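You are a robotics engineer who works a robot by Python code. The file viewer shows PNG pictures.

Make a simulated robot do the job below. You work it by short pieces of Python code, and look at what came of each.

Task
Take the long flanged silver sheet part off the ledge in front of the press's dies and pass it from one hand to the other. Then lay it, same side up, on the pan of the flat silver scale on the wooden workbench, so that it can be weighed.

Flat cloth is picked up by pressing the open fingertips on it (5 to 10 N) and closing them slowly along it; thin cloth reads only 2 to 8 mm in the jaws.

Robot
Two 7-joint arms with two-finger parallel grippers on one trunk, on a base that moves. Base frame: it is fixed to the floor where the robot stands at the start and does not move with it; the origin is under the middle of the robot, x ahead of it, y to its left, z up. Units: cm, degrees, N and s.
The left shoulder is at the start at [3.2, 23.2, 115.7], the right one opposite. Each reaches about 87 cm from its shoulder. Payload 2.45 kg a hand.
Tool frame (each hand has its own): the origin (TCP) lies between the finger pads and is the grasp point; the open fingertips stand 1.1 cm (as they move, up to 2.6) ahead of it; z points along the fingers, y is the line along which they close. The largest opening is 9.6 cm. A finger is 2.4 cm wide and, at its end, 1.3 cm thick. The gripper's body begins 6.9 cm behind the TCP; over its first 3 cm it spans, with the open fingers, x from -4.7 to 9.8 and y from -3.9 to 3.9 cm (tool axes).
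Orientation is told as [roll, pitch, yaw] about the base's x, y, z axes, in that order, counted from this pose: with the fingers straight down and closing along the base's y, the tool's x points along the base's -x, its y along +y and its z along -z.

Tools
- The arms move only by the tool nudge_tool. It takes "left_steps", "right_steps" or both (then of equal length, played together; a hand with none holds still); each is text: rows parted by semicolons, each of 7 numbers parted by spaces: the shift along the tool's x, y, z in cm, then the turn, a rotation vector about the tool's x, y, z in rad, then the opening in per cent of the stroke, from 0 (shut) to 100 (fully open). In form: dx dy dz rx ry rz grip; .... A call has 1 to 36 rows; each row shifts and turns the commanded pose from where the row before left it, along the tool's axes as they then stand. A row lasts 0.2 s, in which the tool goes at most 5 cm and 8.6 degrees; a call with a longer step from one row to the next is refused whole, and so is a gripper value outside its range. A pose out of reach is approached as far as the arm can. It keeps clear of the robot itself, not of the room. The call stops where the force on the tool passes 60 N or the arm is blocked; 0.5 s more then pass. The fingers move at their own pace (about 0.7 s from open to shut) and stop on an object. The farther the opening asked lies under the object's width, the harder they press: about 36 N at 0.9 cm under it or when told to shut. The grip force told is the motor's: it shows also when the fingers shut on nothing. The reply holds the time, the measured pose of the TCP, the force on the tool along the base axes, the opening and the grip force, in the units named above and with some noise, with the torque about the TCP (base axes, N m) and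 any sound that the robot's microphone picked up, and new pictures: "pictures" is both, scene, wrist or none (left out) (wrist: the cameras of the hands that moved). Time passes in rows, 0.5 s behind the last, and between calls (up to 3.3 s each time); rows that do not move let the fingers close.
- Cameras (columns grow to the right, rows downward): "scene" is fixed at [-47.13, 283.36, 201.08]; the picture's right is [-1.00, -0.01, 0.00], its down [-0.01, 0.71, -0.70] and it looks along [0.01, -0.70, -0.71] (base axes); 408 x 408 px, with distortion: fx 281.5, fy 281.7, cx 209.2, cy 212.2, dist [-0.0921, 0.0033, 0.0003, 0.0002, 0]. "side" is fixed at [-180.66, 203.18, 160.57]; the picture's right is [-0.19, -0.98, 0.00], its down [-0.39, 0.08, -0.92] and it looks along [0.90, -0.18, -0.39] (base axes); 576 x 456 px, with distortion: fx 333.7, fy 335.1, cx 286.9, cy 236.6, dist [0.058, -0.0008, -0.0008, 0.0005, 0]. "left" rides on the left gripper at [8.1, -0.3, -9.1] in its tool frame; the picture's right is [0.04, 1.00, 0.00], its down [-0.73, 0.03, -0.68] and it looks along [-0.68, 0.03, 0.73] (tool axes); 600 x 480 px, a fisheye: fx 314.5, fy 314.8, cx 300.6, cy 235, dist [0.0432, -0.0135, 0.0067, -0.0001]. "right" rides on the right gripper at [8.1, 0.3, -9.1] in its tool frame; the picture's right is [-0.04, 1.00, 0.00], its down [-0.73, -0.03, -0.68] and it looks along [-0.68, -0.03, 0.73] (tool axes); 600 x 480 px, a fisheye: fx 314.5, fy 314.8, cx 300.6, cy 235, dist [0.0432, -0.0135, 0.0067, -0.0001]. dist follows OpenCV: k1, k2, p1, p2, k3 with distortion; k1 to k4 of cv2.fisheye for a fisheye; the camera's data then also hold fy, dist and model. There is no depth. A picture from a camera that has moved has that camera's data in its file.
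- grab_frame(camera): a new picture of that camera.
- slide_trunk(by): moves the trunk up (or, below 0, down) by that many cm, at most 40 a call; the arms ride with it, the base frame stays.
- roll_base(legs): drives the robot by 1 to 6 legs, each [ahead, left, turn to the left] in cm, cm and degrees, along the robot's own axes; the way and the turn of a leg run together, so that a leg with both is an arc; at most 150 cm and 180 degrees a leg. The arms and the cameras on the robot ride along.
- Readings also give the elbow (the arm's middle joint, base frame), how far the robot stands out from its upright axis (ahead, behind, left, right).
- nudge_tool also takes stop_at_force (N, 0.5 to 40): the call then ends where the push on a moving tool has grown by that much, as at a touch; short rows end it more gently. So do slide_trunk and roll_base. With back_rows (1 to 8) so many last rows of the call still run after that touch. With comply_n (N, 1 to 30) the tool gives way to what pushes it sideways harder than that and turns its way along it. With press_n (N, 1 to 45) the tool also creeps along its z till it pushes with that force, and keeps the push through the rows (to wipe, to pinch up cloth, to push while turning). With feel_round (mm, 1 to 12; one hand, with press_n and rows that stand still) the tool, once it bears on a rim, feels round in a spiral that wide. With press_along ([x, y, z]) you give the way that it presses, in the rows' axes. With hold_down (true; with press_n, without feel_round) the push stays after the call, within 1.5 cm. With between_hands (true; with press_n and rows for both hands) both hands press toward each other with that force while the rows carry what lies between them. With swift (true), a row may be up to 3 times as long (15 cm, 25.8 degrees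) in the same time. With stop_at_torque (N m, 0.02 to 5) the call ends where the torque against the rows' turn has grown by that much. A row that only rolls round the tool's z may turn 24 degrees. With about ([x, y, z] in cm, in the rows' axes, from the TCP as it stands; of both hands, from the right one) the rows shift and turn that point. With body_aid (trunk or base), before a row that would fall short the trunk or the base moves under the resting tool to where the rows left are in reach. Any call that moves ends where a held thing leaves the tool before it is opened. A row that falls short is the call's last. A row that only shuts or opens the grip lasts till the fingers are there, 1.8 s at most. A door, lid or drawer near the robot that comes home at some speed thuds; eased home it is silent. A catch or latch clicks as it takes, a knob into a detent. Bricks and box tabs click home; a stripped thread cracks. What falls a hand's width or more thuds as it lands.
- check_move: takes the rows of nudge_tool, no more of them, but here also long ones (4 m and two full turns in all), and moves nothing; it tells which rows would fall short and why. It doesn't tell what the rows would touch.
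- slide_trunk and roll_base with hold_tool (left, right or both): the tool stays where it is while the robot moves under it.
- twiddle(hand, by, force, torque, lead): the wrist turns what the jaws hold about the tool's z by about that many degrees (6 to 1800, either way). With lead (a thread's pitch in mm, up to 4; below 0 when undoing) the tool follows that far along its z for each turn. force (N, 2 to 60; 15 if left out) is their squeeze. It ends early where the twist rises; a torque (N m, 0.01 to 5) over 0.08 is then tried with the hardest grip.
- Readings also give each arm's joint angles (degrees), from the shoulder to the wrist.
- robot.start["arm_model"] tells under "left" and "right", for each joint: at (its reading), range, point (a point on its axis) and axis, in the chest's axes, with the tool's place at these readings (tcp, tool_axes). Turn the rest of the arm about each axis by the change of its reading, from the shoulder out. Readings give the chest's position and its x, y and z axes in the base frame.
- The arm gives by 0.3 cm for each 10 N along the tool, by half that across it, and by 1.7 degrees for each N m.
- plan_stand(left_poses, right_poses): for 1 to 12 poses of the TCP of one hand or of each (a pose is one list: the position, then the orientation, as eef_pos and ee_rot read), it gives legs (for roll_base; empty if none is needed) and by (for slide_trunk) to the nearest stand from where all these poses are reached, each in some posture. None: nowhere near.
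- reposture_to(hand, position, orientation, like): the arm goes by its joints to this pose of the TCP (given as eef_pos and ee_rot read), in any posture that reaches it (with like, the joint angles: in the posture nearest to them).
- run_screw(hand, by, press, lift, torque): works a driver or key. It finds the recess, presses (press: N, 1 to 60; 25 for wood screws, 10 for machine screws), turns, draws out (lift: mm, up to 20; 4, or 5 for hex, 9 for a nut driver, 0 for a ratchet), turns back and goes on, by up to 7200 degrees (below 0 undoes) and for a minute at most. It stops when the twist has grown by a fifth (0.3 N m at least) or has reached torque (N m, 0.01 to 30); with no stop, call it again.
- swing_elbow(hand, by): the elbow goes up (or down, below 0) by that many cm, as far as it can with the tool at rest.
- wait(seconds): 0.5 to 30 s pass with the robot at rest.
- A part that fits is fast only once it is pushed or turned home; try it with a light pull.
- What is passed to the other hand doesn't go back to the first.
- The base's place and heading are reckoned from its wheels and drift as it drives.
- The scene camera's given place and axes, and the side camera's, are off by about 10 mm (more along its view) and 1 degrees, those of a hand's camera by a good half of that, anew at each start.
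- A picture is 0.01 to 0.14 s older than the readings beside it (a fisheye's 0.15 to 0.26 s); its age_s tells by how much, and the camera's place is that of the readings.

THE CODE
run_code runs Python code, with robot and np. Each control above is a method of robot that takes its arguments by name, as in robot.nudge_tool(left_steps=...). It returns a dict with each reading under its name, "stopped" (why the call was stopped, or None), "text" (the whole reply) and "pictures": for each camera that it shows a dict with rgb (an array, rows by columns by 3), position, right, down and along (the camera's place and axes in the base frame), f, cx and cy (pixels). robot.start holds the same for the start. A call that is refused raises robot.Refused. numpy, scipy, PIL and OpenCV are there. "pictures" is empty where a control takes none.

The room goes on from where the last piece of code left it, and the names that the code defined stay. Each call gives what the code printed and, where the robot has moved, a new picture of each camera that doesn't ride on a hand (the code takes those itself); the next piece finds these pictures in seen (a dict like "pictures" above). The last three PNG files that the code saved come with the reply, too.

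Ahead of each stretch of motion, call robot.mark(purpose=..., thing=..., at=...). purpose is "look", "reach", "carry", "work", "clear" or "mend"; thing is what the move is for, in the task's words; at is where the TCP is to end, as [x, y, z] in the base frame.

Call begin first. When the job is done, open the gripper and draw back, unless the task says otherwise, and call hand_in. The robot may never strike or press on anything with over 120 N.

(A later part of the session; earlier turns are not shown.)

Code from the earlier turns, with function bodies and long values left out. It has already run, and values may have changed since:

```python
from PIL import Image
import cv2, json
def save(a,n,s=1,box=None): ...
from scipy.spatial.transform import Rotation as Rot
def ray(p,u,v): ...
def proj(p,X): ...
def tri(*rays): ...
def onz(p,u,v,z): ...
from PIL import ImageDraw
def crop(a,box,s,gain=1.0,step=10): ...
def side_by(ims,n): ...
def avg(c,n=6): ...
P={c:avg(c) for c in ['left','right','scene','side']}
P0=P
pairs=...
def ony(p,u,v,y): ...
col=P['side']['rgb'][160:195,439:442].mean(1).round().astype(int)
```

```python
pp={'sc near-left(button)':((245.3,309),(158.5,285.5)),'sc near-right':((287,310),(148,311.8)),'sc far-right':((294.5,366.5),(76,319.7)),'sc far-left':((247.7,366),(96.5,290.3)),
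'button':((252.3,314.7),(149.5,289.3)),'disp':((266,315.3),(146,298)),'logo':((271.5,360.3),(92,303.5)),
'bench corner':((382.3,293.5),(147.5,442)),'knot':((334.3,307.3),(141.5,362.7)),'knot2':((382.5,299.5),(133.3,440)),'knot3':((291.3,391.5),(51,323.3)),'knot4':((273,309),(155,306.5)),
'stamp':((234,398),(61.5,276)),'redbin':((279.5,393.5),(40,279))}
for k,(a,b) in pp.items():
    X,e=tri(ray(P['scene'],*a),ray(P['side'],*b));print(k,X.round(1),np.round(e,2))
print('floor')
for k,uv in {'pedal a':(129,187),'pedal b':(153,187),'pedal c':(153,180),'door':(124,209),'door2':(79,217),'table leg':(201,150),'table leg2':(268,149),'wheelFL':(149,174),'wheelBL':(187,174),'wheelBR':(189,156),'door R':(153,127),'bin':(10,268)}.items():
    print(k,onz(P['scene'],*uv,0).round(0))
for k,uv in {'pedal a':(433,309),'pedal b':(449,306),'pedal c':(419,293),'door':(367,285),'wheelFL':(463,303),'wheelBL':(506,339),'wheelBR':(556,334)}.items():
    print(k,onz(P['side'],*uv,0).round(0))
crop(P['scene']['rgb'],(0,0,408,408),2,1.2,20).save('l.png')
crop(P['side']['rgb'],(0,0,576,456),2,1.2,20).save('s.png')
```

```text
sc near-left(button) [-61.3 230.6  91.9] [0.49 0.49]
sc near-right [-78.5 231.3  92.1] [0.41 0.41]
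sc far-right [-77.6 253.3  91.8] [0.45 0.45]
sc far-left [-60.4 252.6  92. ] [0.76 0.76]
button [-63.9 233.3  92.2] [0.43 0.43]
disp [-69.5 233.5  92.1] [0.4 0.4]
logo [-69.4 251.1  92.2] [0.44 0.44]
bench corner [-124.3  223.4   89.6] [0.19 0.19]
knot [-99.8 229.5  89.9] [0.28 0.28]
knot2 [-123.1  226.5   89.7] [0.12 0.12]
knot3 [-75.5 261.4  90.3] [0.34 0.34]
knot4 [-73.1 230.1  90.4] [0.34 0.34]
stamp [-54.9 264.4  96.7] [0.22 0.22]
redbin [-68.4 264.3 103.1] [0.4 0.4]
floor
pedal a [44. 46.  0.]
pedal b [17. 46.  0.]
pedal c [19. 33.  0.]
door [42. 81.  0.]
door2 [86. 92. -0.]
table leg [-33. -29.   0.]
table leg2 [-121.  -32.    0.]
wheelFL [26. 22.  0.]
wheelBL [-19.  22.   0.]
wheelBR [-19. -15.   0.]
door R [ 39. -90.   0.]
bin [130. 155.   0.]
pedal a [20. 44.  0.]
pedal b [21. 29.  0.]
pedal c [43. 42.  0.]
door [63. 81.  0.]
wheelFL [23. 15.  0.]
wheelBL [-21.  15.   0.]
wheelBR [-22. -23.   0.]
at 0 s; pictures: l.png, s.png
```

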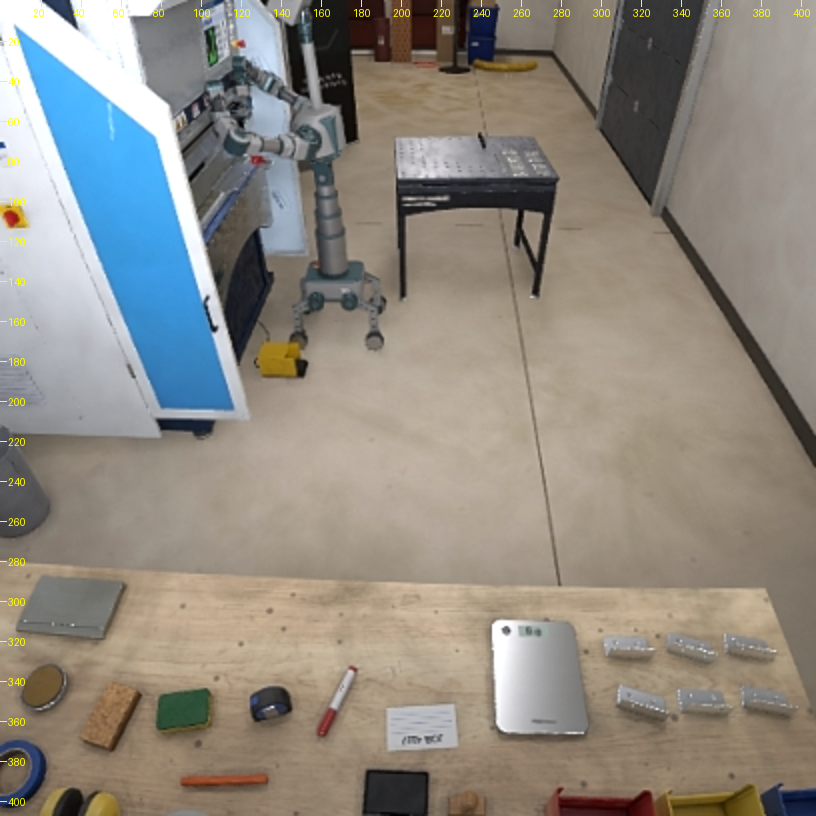

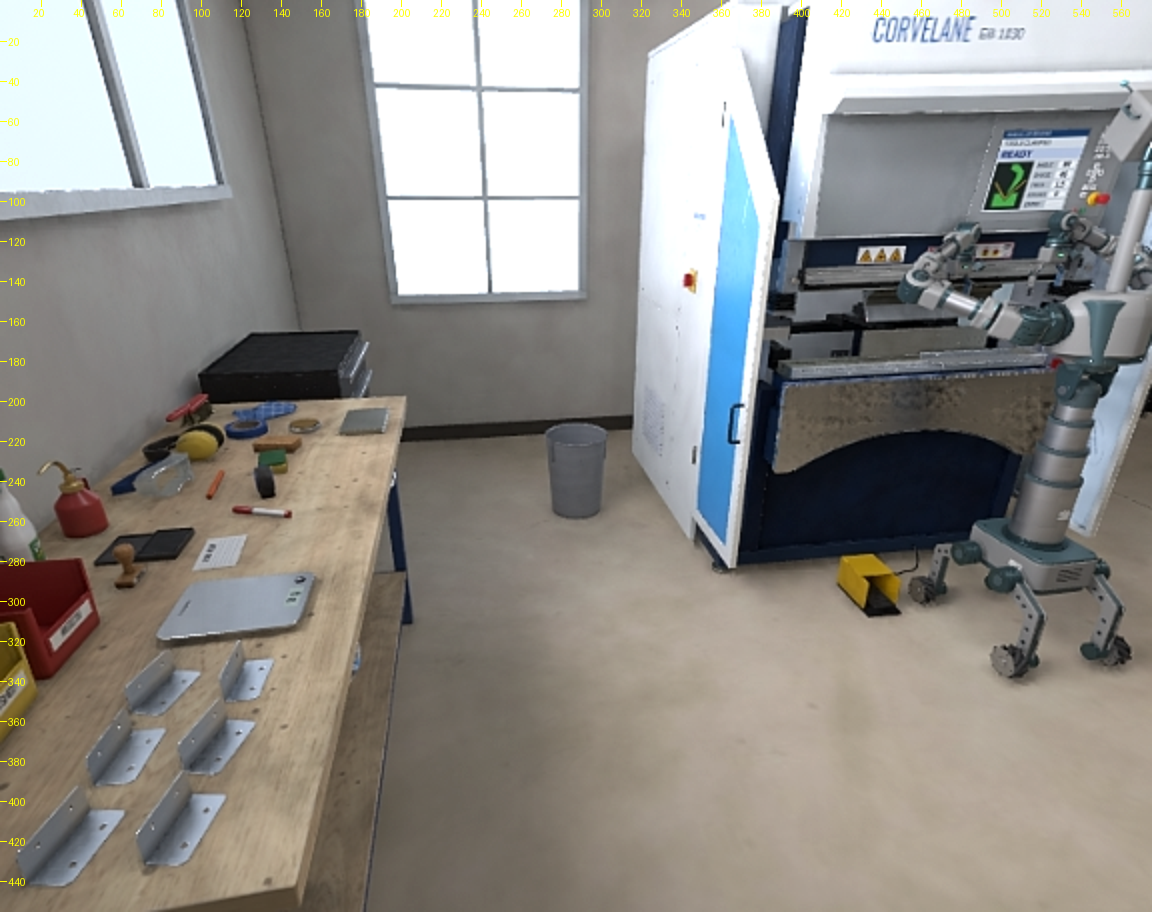

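```python
def ortho(p,xr,yr,z,s=12,gain=1.2):
    xs=np.arange(xr[0],xr[1],1/s);ys=np.arange(yr[1],yr[0],-1/s)
    X,Y=np.meshgrid(xs,ys)
    uv=proj(p,np.stack([X.ravel(),Y.ravel(),np.full(X.size,z)],1)).astype(np.float32)
    a=cv2.remap(p['rgb'],uv[:,0].reshape(X.shape),uv[:,1].reshape(X.shape),cv2.INTER_CUBIC)
    im=Image.fromarray(np.clip(a*gain,0,255).astype(np.uint8));d=ImageDraw.Draw(im)
    for x in range(int(np.ceil(xr[0]/5))*5,int(xr[1]),5):
        d.line([(x-xr[0])*s,0,(x-xr[0])*s,8],fill='yellow');d.text(((x-xr[0])*s-8,9),str(x),fill='yellow')
    for y in range(int(np.ceil(yr[0]/5))*5,int(yr[1]),5):
        d.line([0,(yr[1]-y)*s,8,(yr[1]-y)*s],fill='yellow');d.text((9,(yr[1]-y)*s-5),str(y),fill='yellow')
    return im
ortho(P['scene'],(-105,-25),(215,272),92,14).save('l.png')
ortho(P['side'],(-105,-25),(215,272),90,14).save('s.png')
for k,(a,b) in {'br1 top +x':((303,324.5),(119,319.5)),'br1 top -x':((327,324),(109,340)),'br1 foot':((301.5,318),(136.3,329.5)),'br2 top +x':((308.5,349),(83,324.7)),'br2 top -x':((333.5,356),(62.5,344.5)),'br2 foot':((309.5,342),(99.7,335.5))}.items():
    X,e=tri(ray(P['scene'],*a),ray(P['side'],*b));print(k,X.round(1),np.round(e,2))
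print([onz(P['side'],*uv,90).round(1) for uv in [(49,310),(23,338.5),(66,292),(57,292.5),(71,285)]])
```

```text
br1 top +x [-83.3 238.5  93.9] [0.17 0.17]
br1 top -x [-93.  238.7  94. ] [0.05 0.05]
br1 foot [-84.5 234.   90.1] [0.34 0.34]
br2 top +x [-83.6 248.3  94. ] [0.12 0.12]
br2 top -x [-92.3 250.9  94. ] [0.17 0.17]
br2 foot [-85.6 244.1  90.5] [0.26 0.26]
[array([-66.6, 265.2,  90. ]), array([-81.2, 266.2,  90. ]), array([-55.2, 264.1,  90. ]), array([-54.9, 267.2,  90. ]), array([-50.1, 264.3,  90. ])]
at 0 s; pictures: l.png, s.png
```

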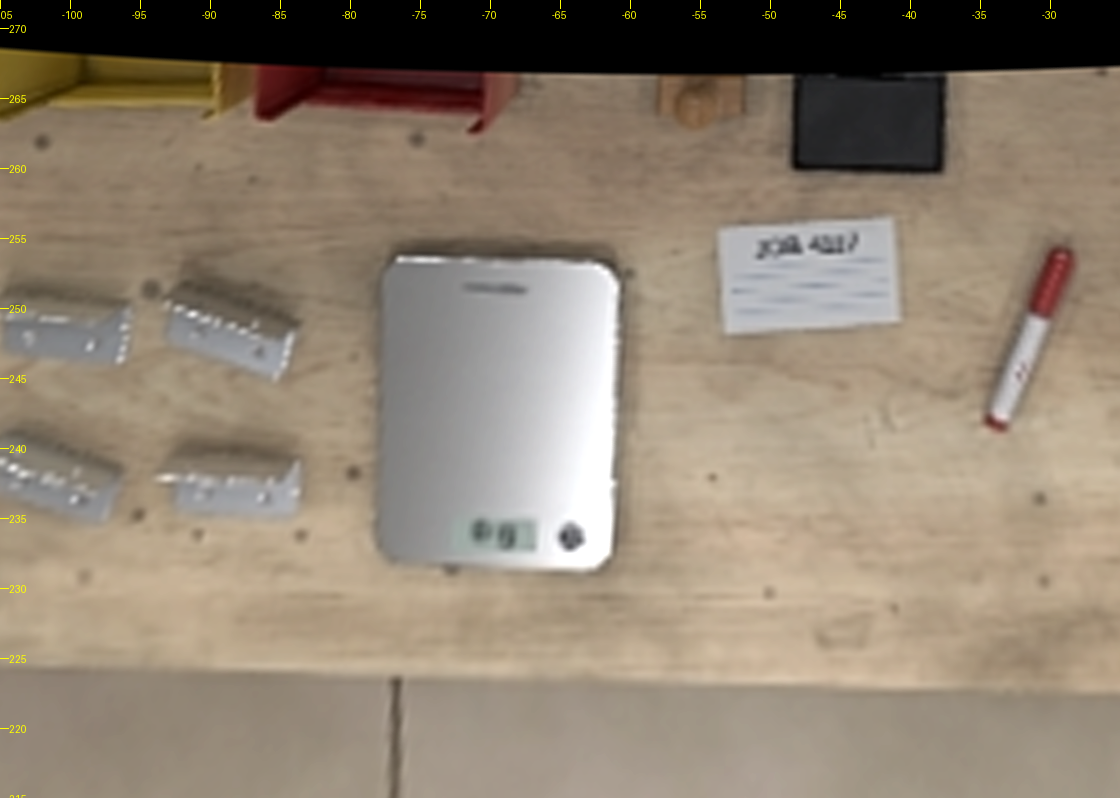

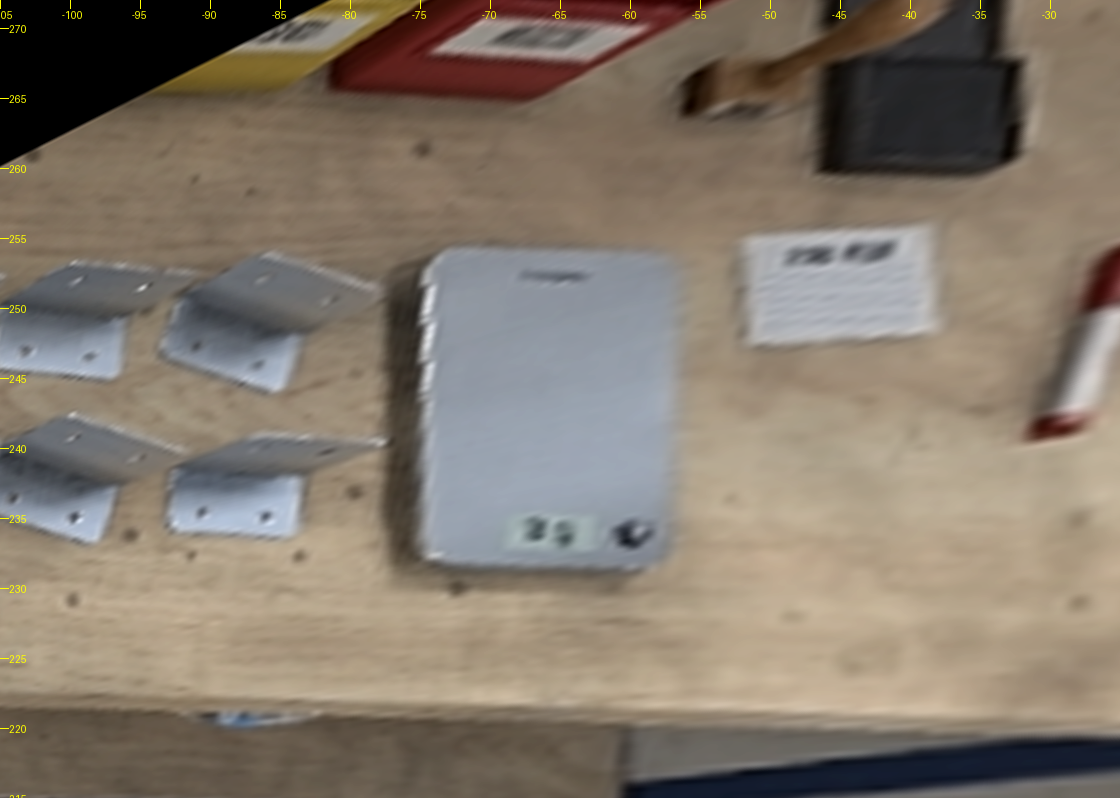

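```python
from scipy.spatial.transform import Slerp
R0=np.diag([-1.,1,-1])
def Rof(e): return Rot.from_euler('xyz',e,degrees=True).as_matrix()@R0
def eul(R): return Rot.from_matrix(R@R0.T).as_euler('xyz',degrees=True)
def Rz(a): return Rot.from_euler('z',a,degrees=True).as_matrix()
def pose(r,h): return np.array(r[h+'_eef_pos'],float),Rof(r[h+'_ee_rot'])
def rows_from(p0,Rs,poses,grips):
    out=[];p,R=np.array(p0,float),Rs
    if np.isscalar(grips): grips=[grips]*len(poses)
    for (q,Q),g in zip(poses,grips):
        d=R.T@(q-p);w=Rot.from_matrix(R.T@Q).as_rotvec()
        out.append('%.3f %.3f %.3f %.4f %.4f %.4f %.1f'%(*d,*w,g));p,R=np.array(q,float),Q
    return '; '.join(out)
def ease(n):
    t=np.arange(1,n+1)/n
    return t-0.7*np.sin(2*np.pi*t)/(2*np.pi)
def bez(ctrl,t):
    c=[np.array(x,float) for x in ctrl]
    while len(c)>1: c=[a*(1-t)+b*t for a,b in zip(c[:-1],c[1:])]
    return c[0]
def path(ctrl,Ra,Rb,n,rend=1.0,rstart=0.0):
    w=Rot.from_matrix(Ra.T@Rb).as_rotvec()
    return [(bez(ctrl,t),Ra@Rot.from_rotvec(w*np.clip((t-rstart)/(rend-rstart),0,1)).as_matrix()) for t in ease(n)]
last=robot.start
Rh1=np.array([[0,1,0],[0,0,1],[1,0,0]],float).T   # camera on +y
Rh2=np.array([[0,-1,0],[0,0,-1],[1,0,0]],float).T # camera on -y
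for h in ['left','right']:
  p,R=pose(last,h)
  for nm,Rh in [('cam+y',Rh1),('cam-y',Rh2)]:
    for yaw in ([0,-25] if h=='left' else [0,25]):
        Rg=Rz(yaw)@Rh;g=np.array([41.3,1.5,94.4]);pre=g-7*Rg[:,2]
        ps=path([p,[30,(p[1]+pre[1])/2,105],pre],R,Rg,24)+path([pre,g],Rg,Rg,4)
        r=robot.check_move(**{h+'_steps':rows_from(p,R,ps,50)})
        print(h,nm,yaw,eul(Rg).round(0),r['text'][:600],'\n')
print(r.keys())
```

```text
left cam+y 0 [ 90.   0. -90.] left hand would fall short: row 12, 13, 14, 16 (row 12: joint 4 at its end (1 is at the shoulder); short by 2.2 cm and 8.0 degrees; another posture of the arm reaches the last pose; with body_aid the robot looks for a place from which the rows are in reach) 

left cam+y -25 [  90.    0. -115.] left hand would fall short: row 10, 11, 12, 13, 14, 15, 16, 17, 18, 19, 20, 21, 22, 23, 24, 25, 26, 27, 28 (row 10: joint 4 at its end (1 is at the shoulder); short by 1.1 cm and 5.0 degrees; another posture of the arm reaches the last pose; with body_aid the robot looks for a place from which the rows are in reach) 

left cam-y 0 [-90.   0.  90.] left hand would fall short: row 10, 11, 12, 13, 14, 15, 16, 17, 18, 19, 20, 21, 22, 23, 24 (row 10: joint 4 at its end (1 is at the shoulder); short by 1.6 cm and 5.0 degrees; another posture of the arm reaches the last pose; with body_aid the robot looks for a place from which the rows are in reach) 

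left cam-y -25 [-90.  -0.  65.] left hand would fall short: row 11, 12, 13, 14, 15, 16, 17, 18, 19, 20, 21, 22, 23, 24 (row 11: joint 4 at its end (1 is at the shoulder); short by 2.3 cm and 7.0 degrees; another posture of the arm reaches the last pose; with body_aid the robot looks for a place from which the rows are in reach) 

right cam+y 0 [ 90.   0. -90.] right hand would fall short: row 10, 11, 12, 13, 14, 15, 16, 17, 18, 19, 20, 21, 22, 23, 24 (row 10: joint 4 at its end (1 is at the shoulder); short by 0.6 cm and 2.0 degrees; another posture of the arm reaches the last pose; with body_aid the robot looks for a place from which the rows are in reach) 

right cam+y 25 [ 90.  -0. -65.] right hand would fall short: row 11, 12, 13, 14, 15, 16, 17, 18, 19, 20, 21, 22, 23, 24 (row 11: joint 4 at its end (1 is at the shoulder); short by 2.1 cm and 7.0 degrees; another posture of the arm reaches the last pose; with body_aid the robot looks for a place from which the rows are in reach) 

right cam-y 0 [-90.   0.  90.] right hand would fall short: row 14, 15, 16, 17, 18, 19, 20, 21, 22, 23, 24 (row 14: the arm would meet the robot's body; short by 0.5 cm and 2.0 degrees; another posture of the arm reaches the last pose; with body_aid the robot looks for a place from which the rows are in reach) 

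right cam-y 25 [-90.   0. 115.] right hand would fall short: row 12, 13, 14, 15, 16, 17, 18, 19, 20, 21, 22, 23, 24, 25, 26, 27, 28 (row 12: joint 4 at its end (1 is at the shoulder); short by 2.0 cm and 9.0 degrees; another posture of the arm reaches the last pose; with body_aid the robot looks for a place from which the rows are in reach) 

dict_keys(['stopped', 'text', 'right hand would fall short', 'pictures'])
at 0 s; pictures: scene, side
```

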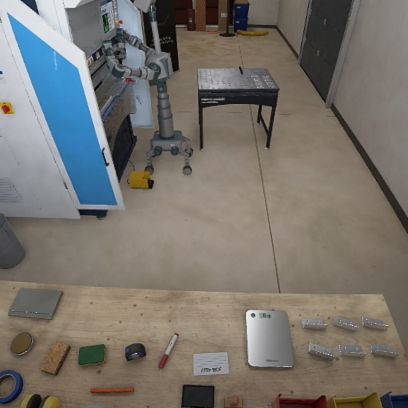

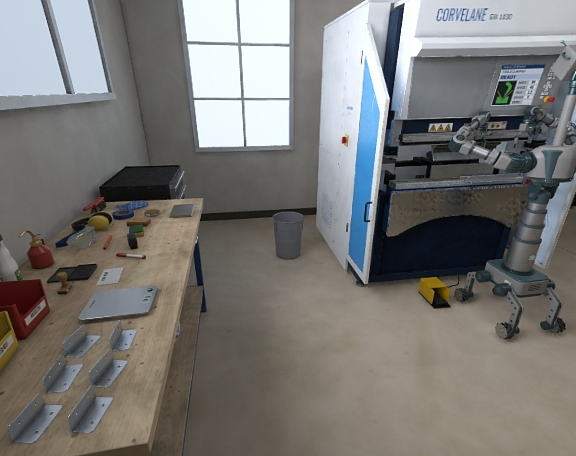

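```python
AM=robot.start['arm_model']
def chest(r): return np.array(r['chest position'],float),np.array(r['chest axes'],float).T
def fk(h,q):
    m=AM[h];R=np.eye(3);t=np.zeros(3);pts=[];axs=[]
    for i in range(7):
        a=np.array(m['axis'][i]);a=a/np.linalg.norm(a);c=np.array(m['point'][i])
        pts.append(R@c+t);axs.append(R@a)
        Ri=Rot.from_rotvec(a*np.radians(q[i]-m['at'][i])).as_matrix()
        t=R@(c-Ri@c)+t;R=R@Ri
    return R@np.array(m['tcp'])+t,R@np.array(m['tool_axes']).T,np.array(pts),np.array(axs)
def track(h,q,poses,C):
    c,Rc=C;q=np.array(q,float);rg=np.array(AM[h]['range']);mid=rg.mean(1);half=(rg[:,1]-rg[:,0])/2;out=[]
    for P_,Q in poses:
        pt=Rc.T@(P_-c);Qt=Rc.T@Q
        for it in range(25):
            p,R,pts,axs=fk(h,q)
            e=np.r_[(pt-p)/30,Rot.from_matrix(Qt@R.T).as_rotvec()]
            J=np.vstack([np.cross(axs,p-pts).T/30,axs.T])
            Jp=J.T@np.linalg.inv(J@J.T+1e-4*np.eye(6))
            z=-((q-mid)/half)**5*0.02 if it<15 else np.zeros(7)
            q=np.clip(q+np.degrees(Jp@e+(np.eye(7)-Jp@J)@z),rg[:,0],rg[:,1])
        p,R,pts,axs=fk(h,q)
        out.append((q.copy(),np.linalg.norm(pt-p),Rc@pts[3]+c,Rc@pts[5]+c))
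    return out
C0=chest(last)
print(C0[1]@fk('left',last['left_joint angles'])[0]+C0[0])
np.set_printoptions(suppress=True,linewidth=160)
B=18
for h in ['left','right']:
  p,R=pose(last,h)
  for nm,Rh in [('cam+y',Rh1),('cam-y',Rh2)]:
        Rg=Rz(-2)@Rh;g=np.array([41.3+B,1.5,94.4]);pre=g-8*Rg[:,2]
        ps=path([p,[44,(p[1]+pre[1])/2,100],pre],R,Rg,24)+path([pre,g],Rg,Rg,4)
        r=robot.check_move(**{h+'_steps':rows_from(p,R,ps,50)})
        print(h,nm,r['text'][:300])
        o=track(h,last[h+'_joint angles'],ps,C0)
        for i in (8,16,23,27): print('   ',o[i][0].round(0),round(o[i][1],1),o[i][2].round(0),o[i][3].round(0))
```

```text
[ 39.20975909  21.77735691 119.98014065]
left cam+y every row is in reach
    [ 123.   38. -100.  126.   88.  -98.   64.] 0.0 [ 29.  42. 129.] [ 34.  10. 127.]
    [ 112.    4. -134.  125.   28. -104.   66.] 0.0 [ 37.  23. 125.] [ 29.   2. 102.]
    [  97.    6. -135.  115.   -3. -107.   44.] 0.0 [ 38.  25. 116.] [31.  2. 94.]
    [  90.   13. -124.  102.  -11.  -91.   33.] 0.0 [ 37.  29. 112.] [39.  2. 94.]
left cam-y every row is in reach
    [110.  59. -86. 130.  91. -75.  95.] 0.0 [ 23.  51. 122.] [ 34.  22. 127.]
    [ 55.  37. -80. 133. -15. -80. 156.] 0.0 [26. 42. 98.] [ 29.  10. 102.]
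    [ 26.  16. -58. 115. -51. -67. 156.] 0.0 [18. 30. 85.] [31.  2. 94.]
    [ 26.   7. -46. 102. -49. -53. 152.] 0.0 [19. 25. 85.] [39.  2. 94.]
right cam+y every row is in reach
    [115.  43. -88. 129. -91.  76. -69.] 0.0 [ 29. -44. 126.] [ 33. -13. 129.]
    [ 117.    1. -140.  127. -164.   91.   44.] 0.3 [ 36. -22. 128.] [ 29.  -4. 102.]
    [ 106.  -12. -143.  109. -160.  106.   60.] 0.0 [ 36. -14. 121.] [31.  2. 94.]
    [ 105.   -9. -144.   96. -164.   93.   56.] 0.0 [ 37. -16. 120.] [39.  2. 94.]
right cam-y every row is in reach
    [ 127.   21. -100.  118.  -83.   96. -108.] 0.0 [ 31. -33. 134.] [ 33.  -2. 129.]
    [ 119.  -13. -136.  116. -134.   98. -106.] 0.0 [ 34. -14. 128.] [ 29.   4. 102.]
    [ 110.  -17. -146.  109. -154.  103. -114.] 0.0 [ 35. -12. 123.] [31.  3. 94.]
    [ 107.  -11. -147.   96. -161.   92. -121.] 0.0 [ 36. -15. 121.] [39.  2. 94.]
at 0 s; pictures: scene, side
```

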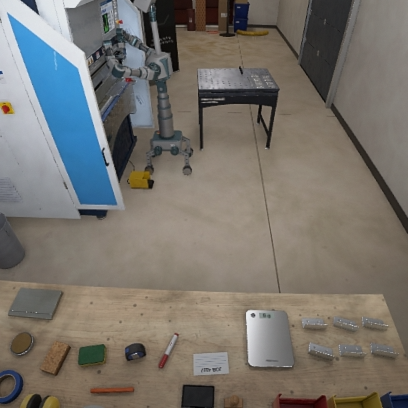

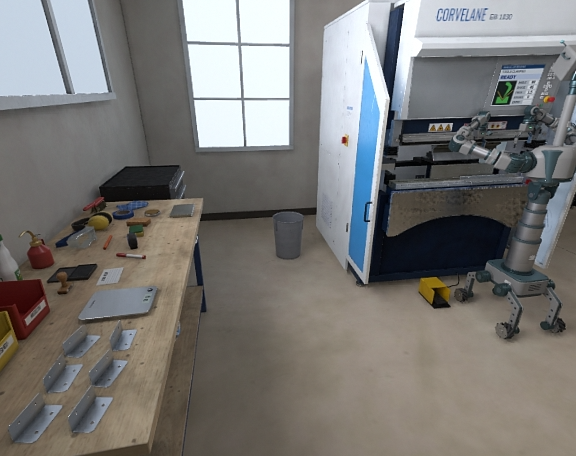

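```python
robot.mark(purpose='reach',thing='long flanged silver sheet part',at=[41.3,1.5,94.4])
last=robot.roll_base(legs=[[-18,0,0]])
print(last['text'])
P1={c:avg(c,4) for c in ['left','right']}
save(P1['left']['rgb'],'l.png',1.8);save(P1['right']['rgb'],'r.png',1.8)
```

```text
t: 2.1
left_eef_pos: [21.99, 21.93, 119.68]
left_ee_rot: [-0.1, 0.0, -0.3]
left_ft_force: [-0.1, 0.1, 0.3]
left_ft_torque: [0.0, 0.03, -0.03]
left_gripper_width: 9.6
left_gripper_force: 0.1
left_joint angles: [115.2, 48.2, -73.5, 107.9, 116.2, -115.2, 68.0]
left_elbow: [8.31, 47.07, 125.77]
right_eef_pos: [18.91, -11.19, 122.52]
right_ee_rot: [0.1, 0.1, -0.2]
right_ft_force: [0.2, -0.4, 0.1]
right_ft_torque: [0.02, 0.0, -0.02]
right_gripper_width: 9.62
right_gripper_force: 0.0
right_joint angles: [115.8, 31.8, -67.8, 105.8, -59.7, 115.1, -95.1]
right_elbow: [13.14, -38.67, 128.49]
trunk travel left (down, up): [-32.5, 24.2]
robot x, y, heading: [-17.71, 0.37, -0.3]
stands out: [44.7, 28.2, 54.4, 46.1]
chest position: [-16.23, 0.11, 115.69]
chest axes: [[0.9981, -0.0032, -0.0609], [0.0032, 1.0, -0.0007], [0.0609, 0.0005, 0.9981]]
at 2 s; pictures: scene, side, l.png, r.png
```

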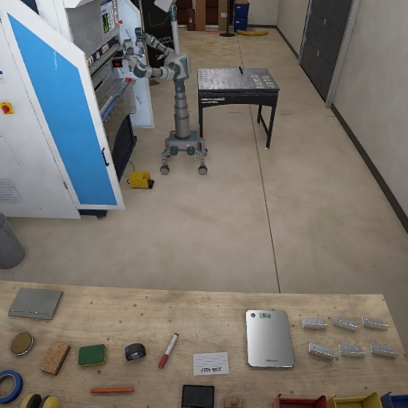

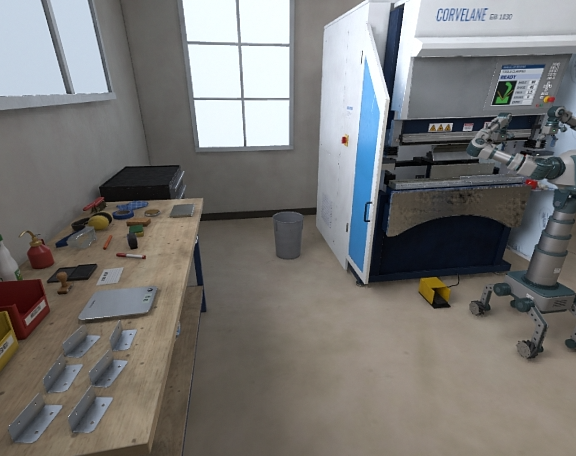

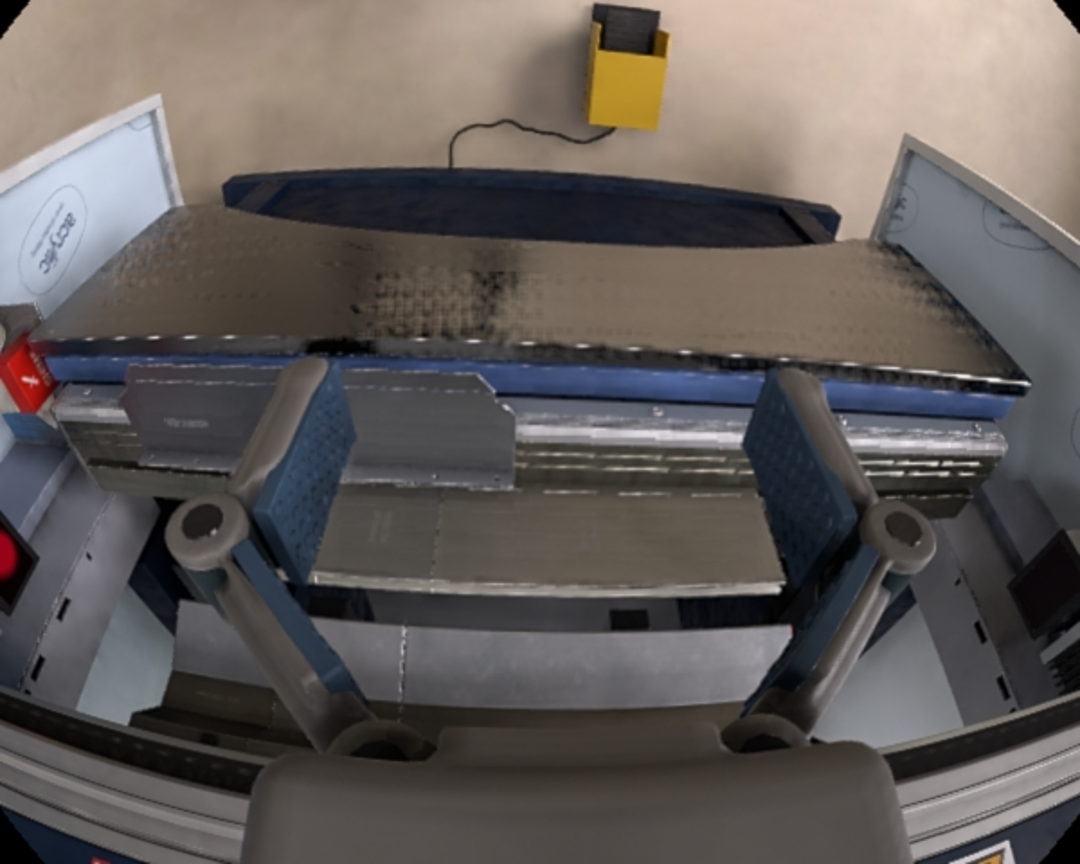

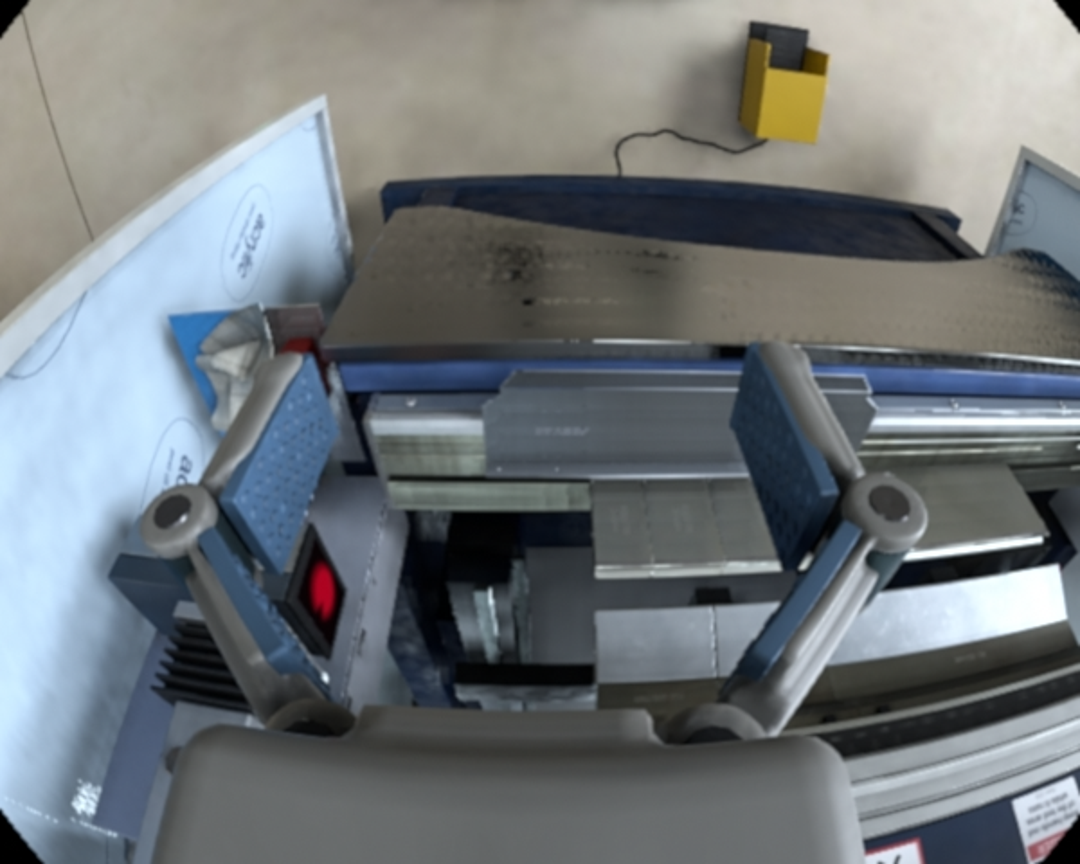

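```python
side_by([crop(P1['left']['rgb'],(55,180,115,280),8,1.4),crop(P1['left']['rgb'],(245,180,315,280),8,1.4)],'l.png')
side_by([crop(P1['right']['rgb'],(250,180,320,280),8,1.4),crop(P1['right']['rgb'],(450,180,510,280),8,1.4)],'r.png')
```

```text
at 2 s; pictures: l.png, r.png
```

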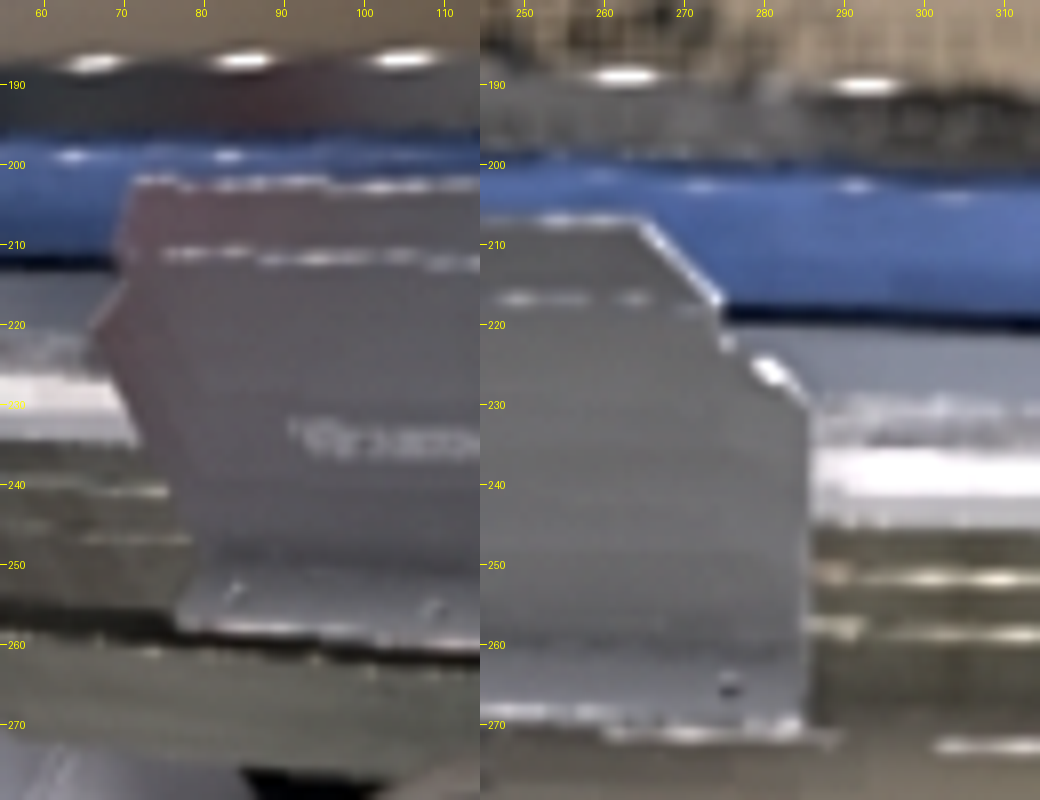

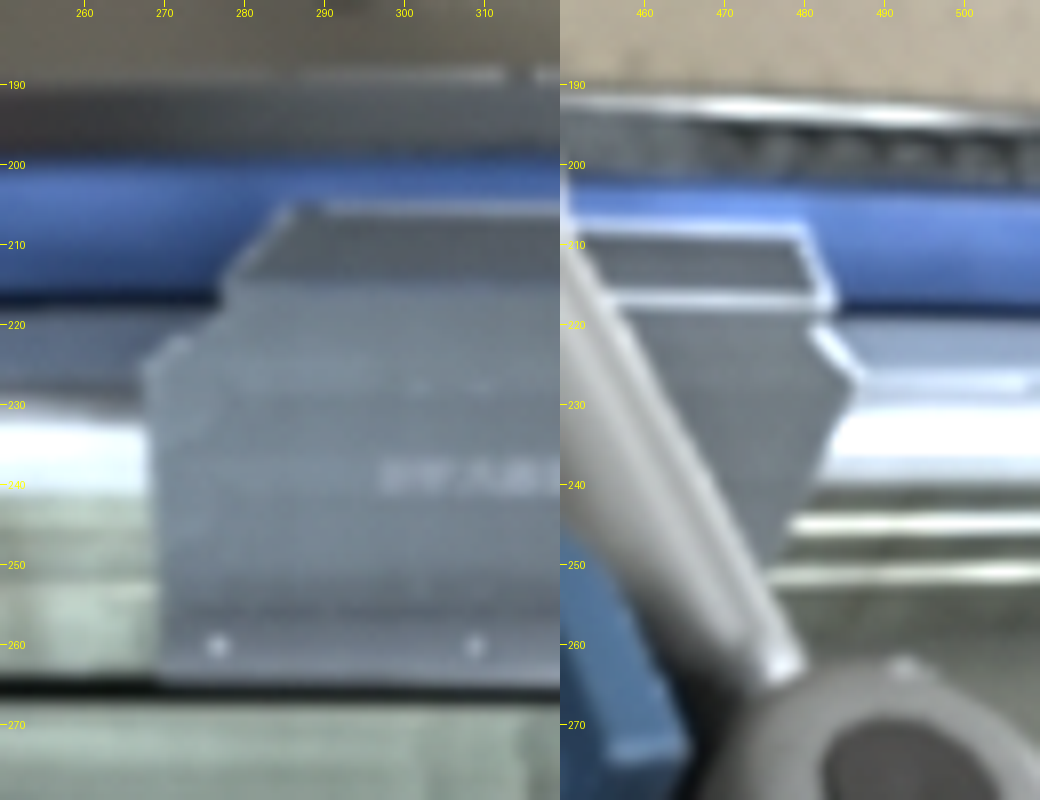

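```python
p2={
'R near flange top':((71,202),(285.5,205.3)),
'R near flange root':((68.7,211),(277.3,214.5)),
'R notch out':((65.7,221),(267.5,225)),
'R far top':((76.5,258),(269.3,264.5)),
'R hole':((84,253),(276.7,260)),
'R hole2':((108.7,255.3),(309,260)),
'L near flange top':((264.7,207),(480,207.7)),
'L near root':((274.7,217.7),(483.7,217.3)),
'L notch out':((286,230.3),(487,227)),
}
for k,(a,b) in p2.items():
    a0,b0=pairs[k]
    rs=[ray(P0['left'],*a0),ray(P0['right'],*b0),ray(P1['left'],*a),ray(P1['right'],*b)]
    print(k,'all',tri(*rs)[0].round(2),np.round(tri(*rs)[1],2),'now',tri(*rs[2:])[0].round(2),'LL',tri(rs[0],rs[2])[0].round(2),'RR',tri(rs[1],rs[3])[0].round(2))
def sec(a,b):
    (o1,d1),(o2,d2)=a,b
    t=np.linalg.solve(np.array([[d1[0],-d2[0]],[d1[2],-d2[2]]]),(o2-o1)[[0,2]]);return (o1+d1*t[0]).round(2)
for k,(a,b) in {'plate edge':(72,190.3),'blue front':(88,201.5),'ledge bottom':(113,220.5),'ledge edge':(121,231),'white end':(137.5,245.5),'line1':(148.3,252),'line2':(160,259)}.items():
    print(k,sec(ray(P0['left'],300,a),ray(P1['left'],300,b)))
for k,(a,b) in {'plate edge':(81,189),'blue front':(95,199.5),'ledge bottom':(119,218.5),'ledge edge':(129,231),'white end':(141,241)}.items():
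    print(k,sec(ray(P0['right'],245,a),ray(P1['right'],262,b)))
```

```text
R near flange top all [ 39.29 -14.19  94.36] [0.2  0.4  0.48 0.24] now [ 39.74 -14.36  93.93] LL [ 39.26 -13.43  95.15] RR [ 38.8  -14.21  94.66]
R near flange root all [ 41.12 -15.59  94.24] [0.22 0.48 0.51 0.27] now [ 41.52 -15.77  93.93] LL [ 41.13 -14.86  95.  ] RR [ 40.48 -15.58  94.66]
R notch out all [ 43.2  -17.45  94.32] [0.28 0.51 0.57 0.31] now [ 43.62 -17.54  93.98] LL [ 43.12 -16.54  95.24] RR [ 42.55 -17.43  94.61]
R far top all [ 50.43 -17.75  96.01] [0.14 0.54 0.64 0.22] now [ 51.18 -17.99  95.6 ] LL [ 49.8  -16.29  97.31] RR [ 49.38 -17.68  96.73]
R hole all [ 50.42 -16.5   94.96] [0.31 0.53 0.44 0.21] now [ 51.09 -16.76  94.49] LL [ 50.31 -15.88  95.63] RR [ 49.34 -16.42  95.78]
R hole2 all [ 50.64 -10.96  94.94] [0.24 0.48 0.42 0.18] now [ 51.24 -11.11  94.56] LL [ 50.45 -10.36  95.64] RR [ 49.59 -11.02  95.79]
L near flange top all [40.33 17.6  94.42] [0.1  0.18 0.08 0.11] now [40.51 17.63 94.23] LL [40.44 17.6  94.37] RR [40.01 17.22 94.86]
L near root all [42.18 18.91 94.5 ] [0.07 0.2  0.1  0.14] now [42.39 18.99 94.36] LL [42.26 18.93 94.43] RR [41.72 18.29 95.22]
L notch out all [44.4  20.55 94.5 ] [0.04 0.24 0.11 0.2 ] now [44.74 20.61 94.29] LL [44.33 20.61 94.71] RR [43.75 19.69 95.43]
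plate edge [41.03 21.99 89.2 ]
blue front [43.1  22.07 89.25]
ledge bottom [46.15 22.19 90.22]
ledge edge [46.32 22.2  92.55]
white end [47.72 22.26 94.31]
line1 [49.2  22.32 94.26]
line2 [50.86 22.38 94.2 ]
plate edge [ 39.34 -18.62  89.28]
blue front [ 41.26 -18.8   89.55]
ledge bottom [ 44.36 -19.01  90.76]
ledge edge [ 44.66 -18.62  93.61]
white end [ 45.9  -18.63  94.67]
at 2 s; pictures: none, as the robot has not moved
```

```python
p,R=pose(last,'left');C=chest(last)
for nm,Rh in [('cam+y',Rh1),('cam-y',Rh2)]:
    Rg=Rz(-2)@Rh;g=np.array([41.3,1.4,94.4]);pre=g-7*Rg[:,2]
    ps1=path([p,[26,12,104],pre-5*Rg[:,2],pre],R,Rg,20,rend=0.92)
    up=np.array([33,1,104.]);ho=np.array([-17.7+53.4,-8,103.]);Rho=Rz(-33)@Rh
    ps=ps1+path([pre,g],Rg,Rg,3)+path([g,g+[0,0,6],up],Rg,Rg,5)+path([up,ho],Rg,Rho,8)
    r=robot.check_move(left_steps=rows_from(p,R,ps,50))
    print(nm,r['text'][:400])
    o=track('left',last['left_joint angles'],ps,C)
    for i in (5,10,15,19,22,27,35): print('   ',ps[i][0].round(0),o[i][0].round(0),round(o[i][1],1),o[i][2].round(0),o[i][3].round(0))
    print(max(np.degrees(np.linalg.norm(Rot.from_matrix(a[1].T@b[1]).as_rotvec())) for a,b in zip(ps1[:-1],ps1[1:])))
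```

```text
cam+y every row is in reach
    [ 24.  16. 111.] [ 121.   40.  -94.  121.   97. -100.   64.] 0.0 [ 11.  43. 129.] [ 18.  12. 131.]
    [29.  6. 99.] [ 116.    9. -122.  126.   50. -100.   71.] 0.0 [ 18.  26. 127.] [ 12.   0. 109.]
    [33.  2. 95.] [ 106.   -2. -142.  117.   10. -107.   58.] 0.0 [ 19.  20. 121.] [12.  2. 95.]
    [34.  2. 94.] [  97.    7. -134.  114.   -3. -105.   43.] 0.0 [ 20.  25. 116.] [14.  2. 94.]
    [41.  1. 94.] [  91.   12. -126.  102.  -10.  -92.   35.] 0.0 [ 19.  28. 113.] [21.  2. 94.]
    [ 33.   1. 104.] [  91.   19. -110.  124.   -9. -105.   16.] 0.0 [ 19.  31. 113.] [ 12.   2. 104.]
    [ 36.  -8. 103.] [  84.   24. -103.  115.  -21.  -61.   13.] 0.0 [ 18.  34. 110.] [ 18.   3. 103.]
11.107937902338607
cam-y every row is in reach
    [ 24.  16. 111.] [112.  54. -84. 124. 100. -84.  86.] 0.0 [  7.  49. 123.] [ 19.  21. 131.]
    [29.  6. 99.] [ 79.  44. -89. 138.  18. -75. 149.] 0.0 [ 11.  45. 109.] [ 12.  13. 109.]
    [33.  2. 95.] [ 39.  22. -72. 118. -44. -78. 164.] 0.0 [ 5. 34. 89.] [12.  3. 95.]
    [34.  2. 94.] [ 27.  16. -59. 114. -50. -67. 157.] 0.0 [ 1. 30. 86.] [14.  2. 94.]
    [41.  1. 94.] [ 28.   9. -48. 102. -48. -55. 154.] 0.0 [ 2. 26. 86.] [21.  2. 94.]
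    [ 33.   1. 104.] [ 22.   2. -46. 124. -44. -67. 131.] 0.0 [-1. 22. 84.] [ 12.   2. 104.]
    [ 36.  -8. 103.] [ 30.   7. -44. 115.  -8. -44. 119.] 0.0 [ 3. 25. 86.] [ 18.   3. 103.]
10.917209271561719
at 2 s; pictures: scene, side
```

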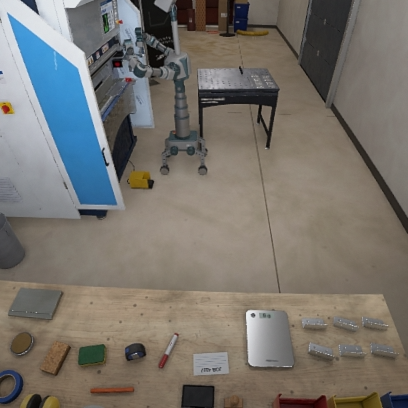

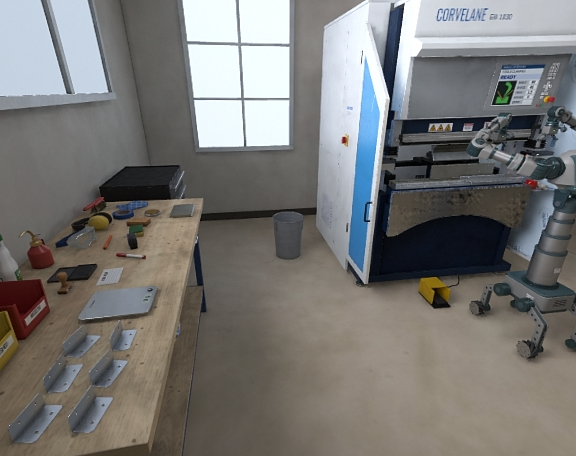

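```python
Rg=Rz(-2)@Rh1;g=np.array([41.3,1.4,94.4]);pre=g-7*Rg[:,2]
p,R=pose(last,'left')
ps=path([p,[26,12,104],pre-5*Rg[:,2],pre],R,Rg,27,rend=0.95)
print(max(np.degrees(np.linalg.norm(Rot.from_matrix(a[1].T@b[1]).as_rotvec())) for a,b in zip(ps[:-1],ps[1:])))
steps=rows_from(p,R,ps,np.interp(np.arange(27),[5,20],[100,36]))
print(robot.check_move(left_steps=steps)['text'])
robot.mark(purpose='reach',thing='long flanged silver sheet part',at=pre.round(1).tolist())
last=robot.nudge_tool(left_steps=steps)
print(last['text'])
P2={c:avg(c,4) for c in ['left','right']}
save(P2['left']['rgb'],'l.png',1.8);save(P2['right']['rgb'],'r.png',1.8)
```

```text
8.014888548828743
every row is in reach
t: 8.5
left_eef_pos: [34.49, 1.52, 94.43]
left_ee_rot: [89.9, 0.0, -91.8]
left_ft_force: [0.4, 0.4, -0.3]
left_ft_torque: [0.05, 0.02, 0.0]
left_gripper_width: 3.51
left_gripper_force: 0.0
left_joint angles: [105.3, -2.2, -142.6, 115.0, 7.9, -105.7, 55.7]
left_elbow: [19.36, 19.91, 120.34]
right_eef_pos: [18.86, -11.33, 122.47]
right_ee_rot: [0.1, 0.1, -0.2]
right_ft_force: [-0.3, 0.4, 0.2]
right_ft_torque: [-0.04, -0.05, -0.01]
right_gripper_width: 9.62
right_gripper_force: 0.1
right_joint angles: [115.7, 31.7, -67.7, 105.8, -59.6, 115.2, -95.0]
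right_elbow: [13.36, -38.74, 128.53]
left joints allow a turn about the tool's z of: [230.0, -230.0]
trunk travel left (down, up): [-32.5, 24.2]
robot x, y, heading: [-17.71, 0.37, -0.3]
stands out: [54.7, 28.3, 29.6, 46.3]
chest position: [-16.11, -0.07, 115.72]
chest axes: [[0.9981, -0.0031, -0.0609], [0.0032, 1.0, 0.0011], [0.0609, -0.0013, 0.9981]]
at 9 s; pictures: scene, side, l.png, r.png
```

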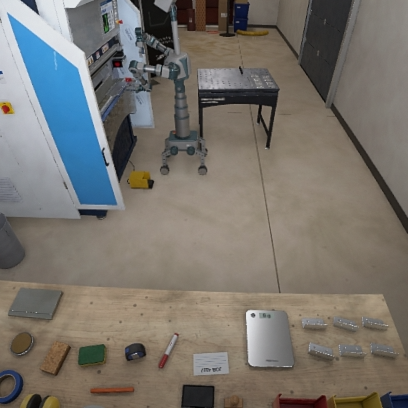

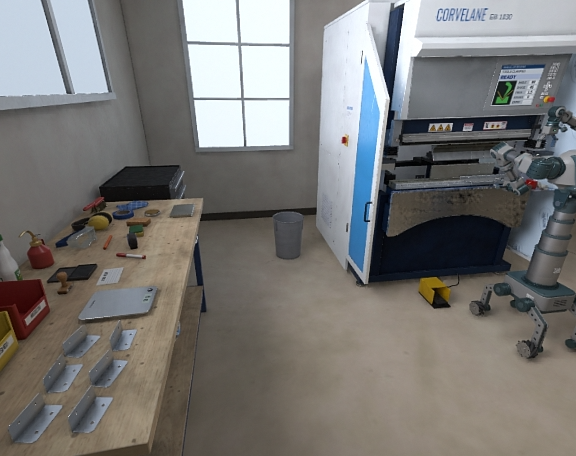

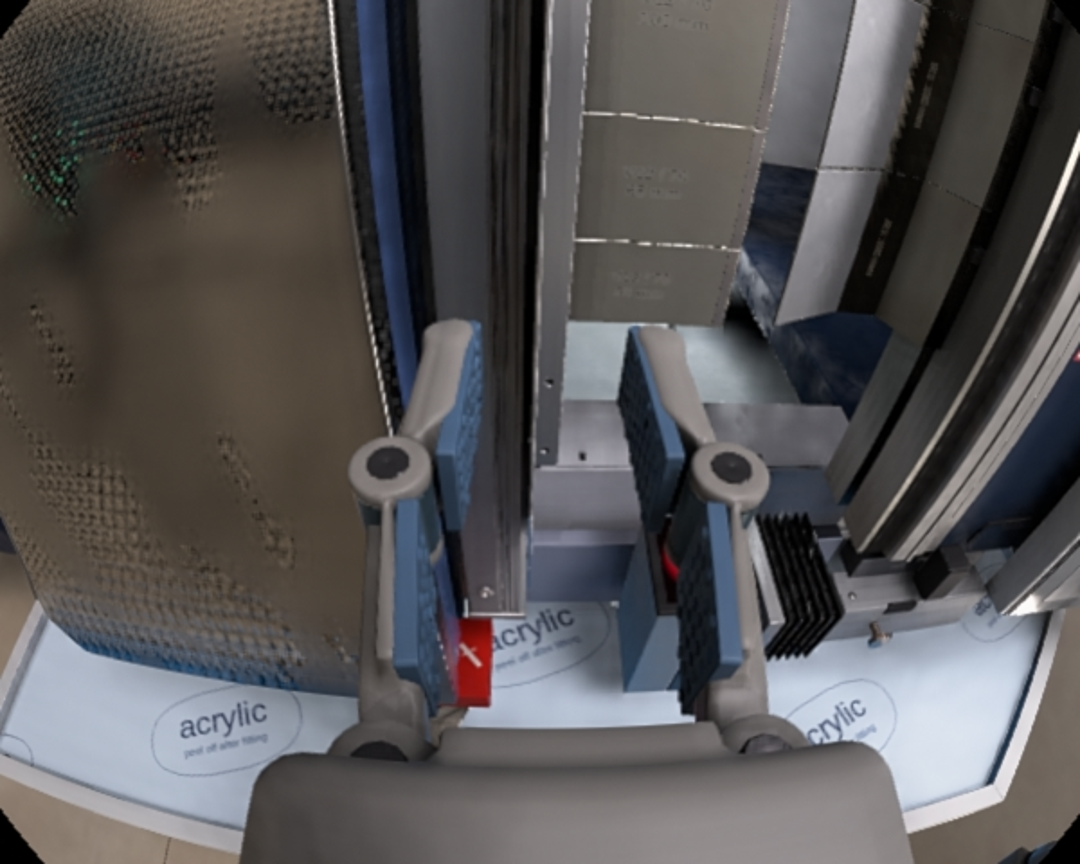

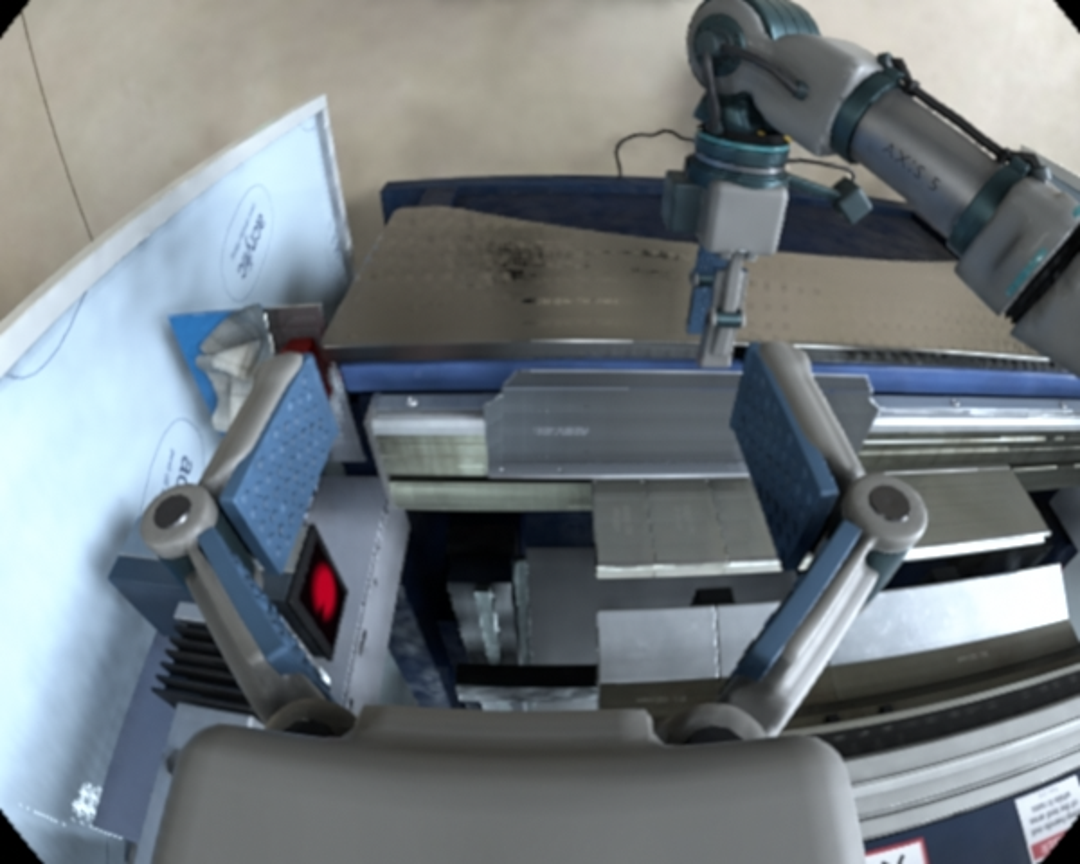

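```python
side_by([crop(P2['left']['rgb'],(230,160,400,400),4,1.5),crop(P2['left']['rgb'],(270,0,340,120),8,1.8)],'l.png')
crop(P2['right']['rgb'],(360,120,440,280),7,1.3).save('r.png')
pl=P2['left'];print({k:v for k,v in pl.items() if k!='rgb'})
for y in (-14,-5,1.5,8,12):
    print(y,[proj(pl,[39.85+0.03*y,y,z]).round(1).tolist() for z in (94.0,94.4)])
```

```text
{'position': array([25.68,  9.89, 94.23]), 'right': array([0.0037, 0.039 , 0.9993]), 'down': array([-0.7019, -0.7117,  0.0304]), 'along': array([ 0.7123, -0.7014,  0.0246]), 'f': 314.5, 'cx': 300.6, 'cy': 235.0, 'fy': 314.8, 'dist': array([ 0.0432, -0.0135,  0.0067, -0.0001]), 'model': 'fisheye', 'age_s': 0.221}
-14 [[[287.7, 320.2]], [[292.4, 320.3]]]
-5 [[[288.9, 246.5]], [[295.1, 246.7]]]
1.5 [[[290.9, 157.5]], [[298.6, 157.7]]]
8 [[[294.7, 27.6]], [[304.1, 27.9]]]
12 [[[298.2, -64.5]], [[308.4, -64.1]]]
at 9 s; pictures: l.png, r.png
```

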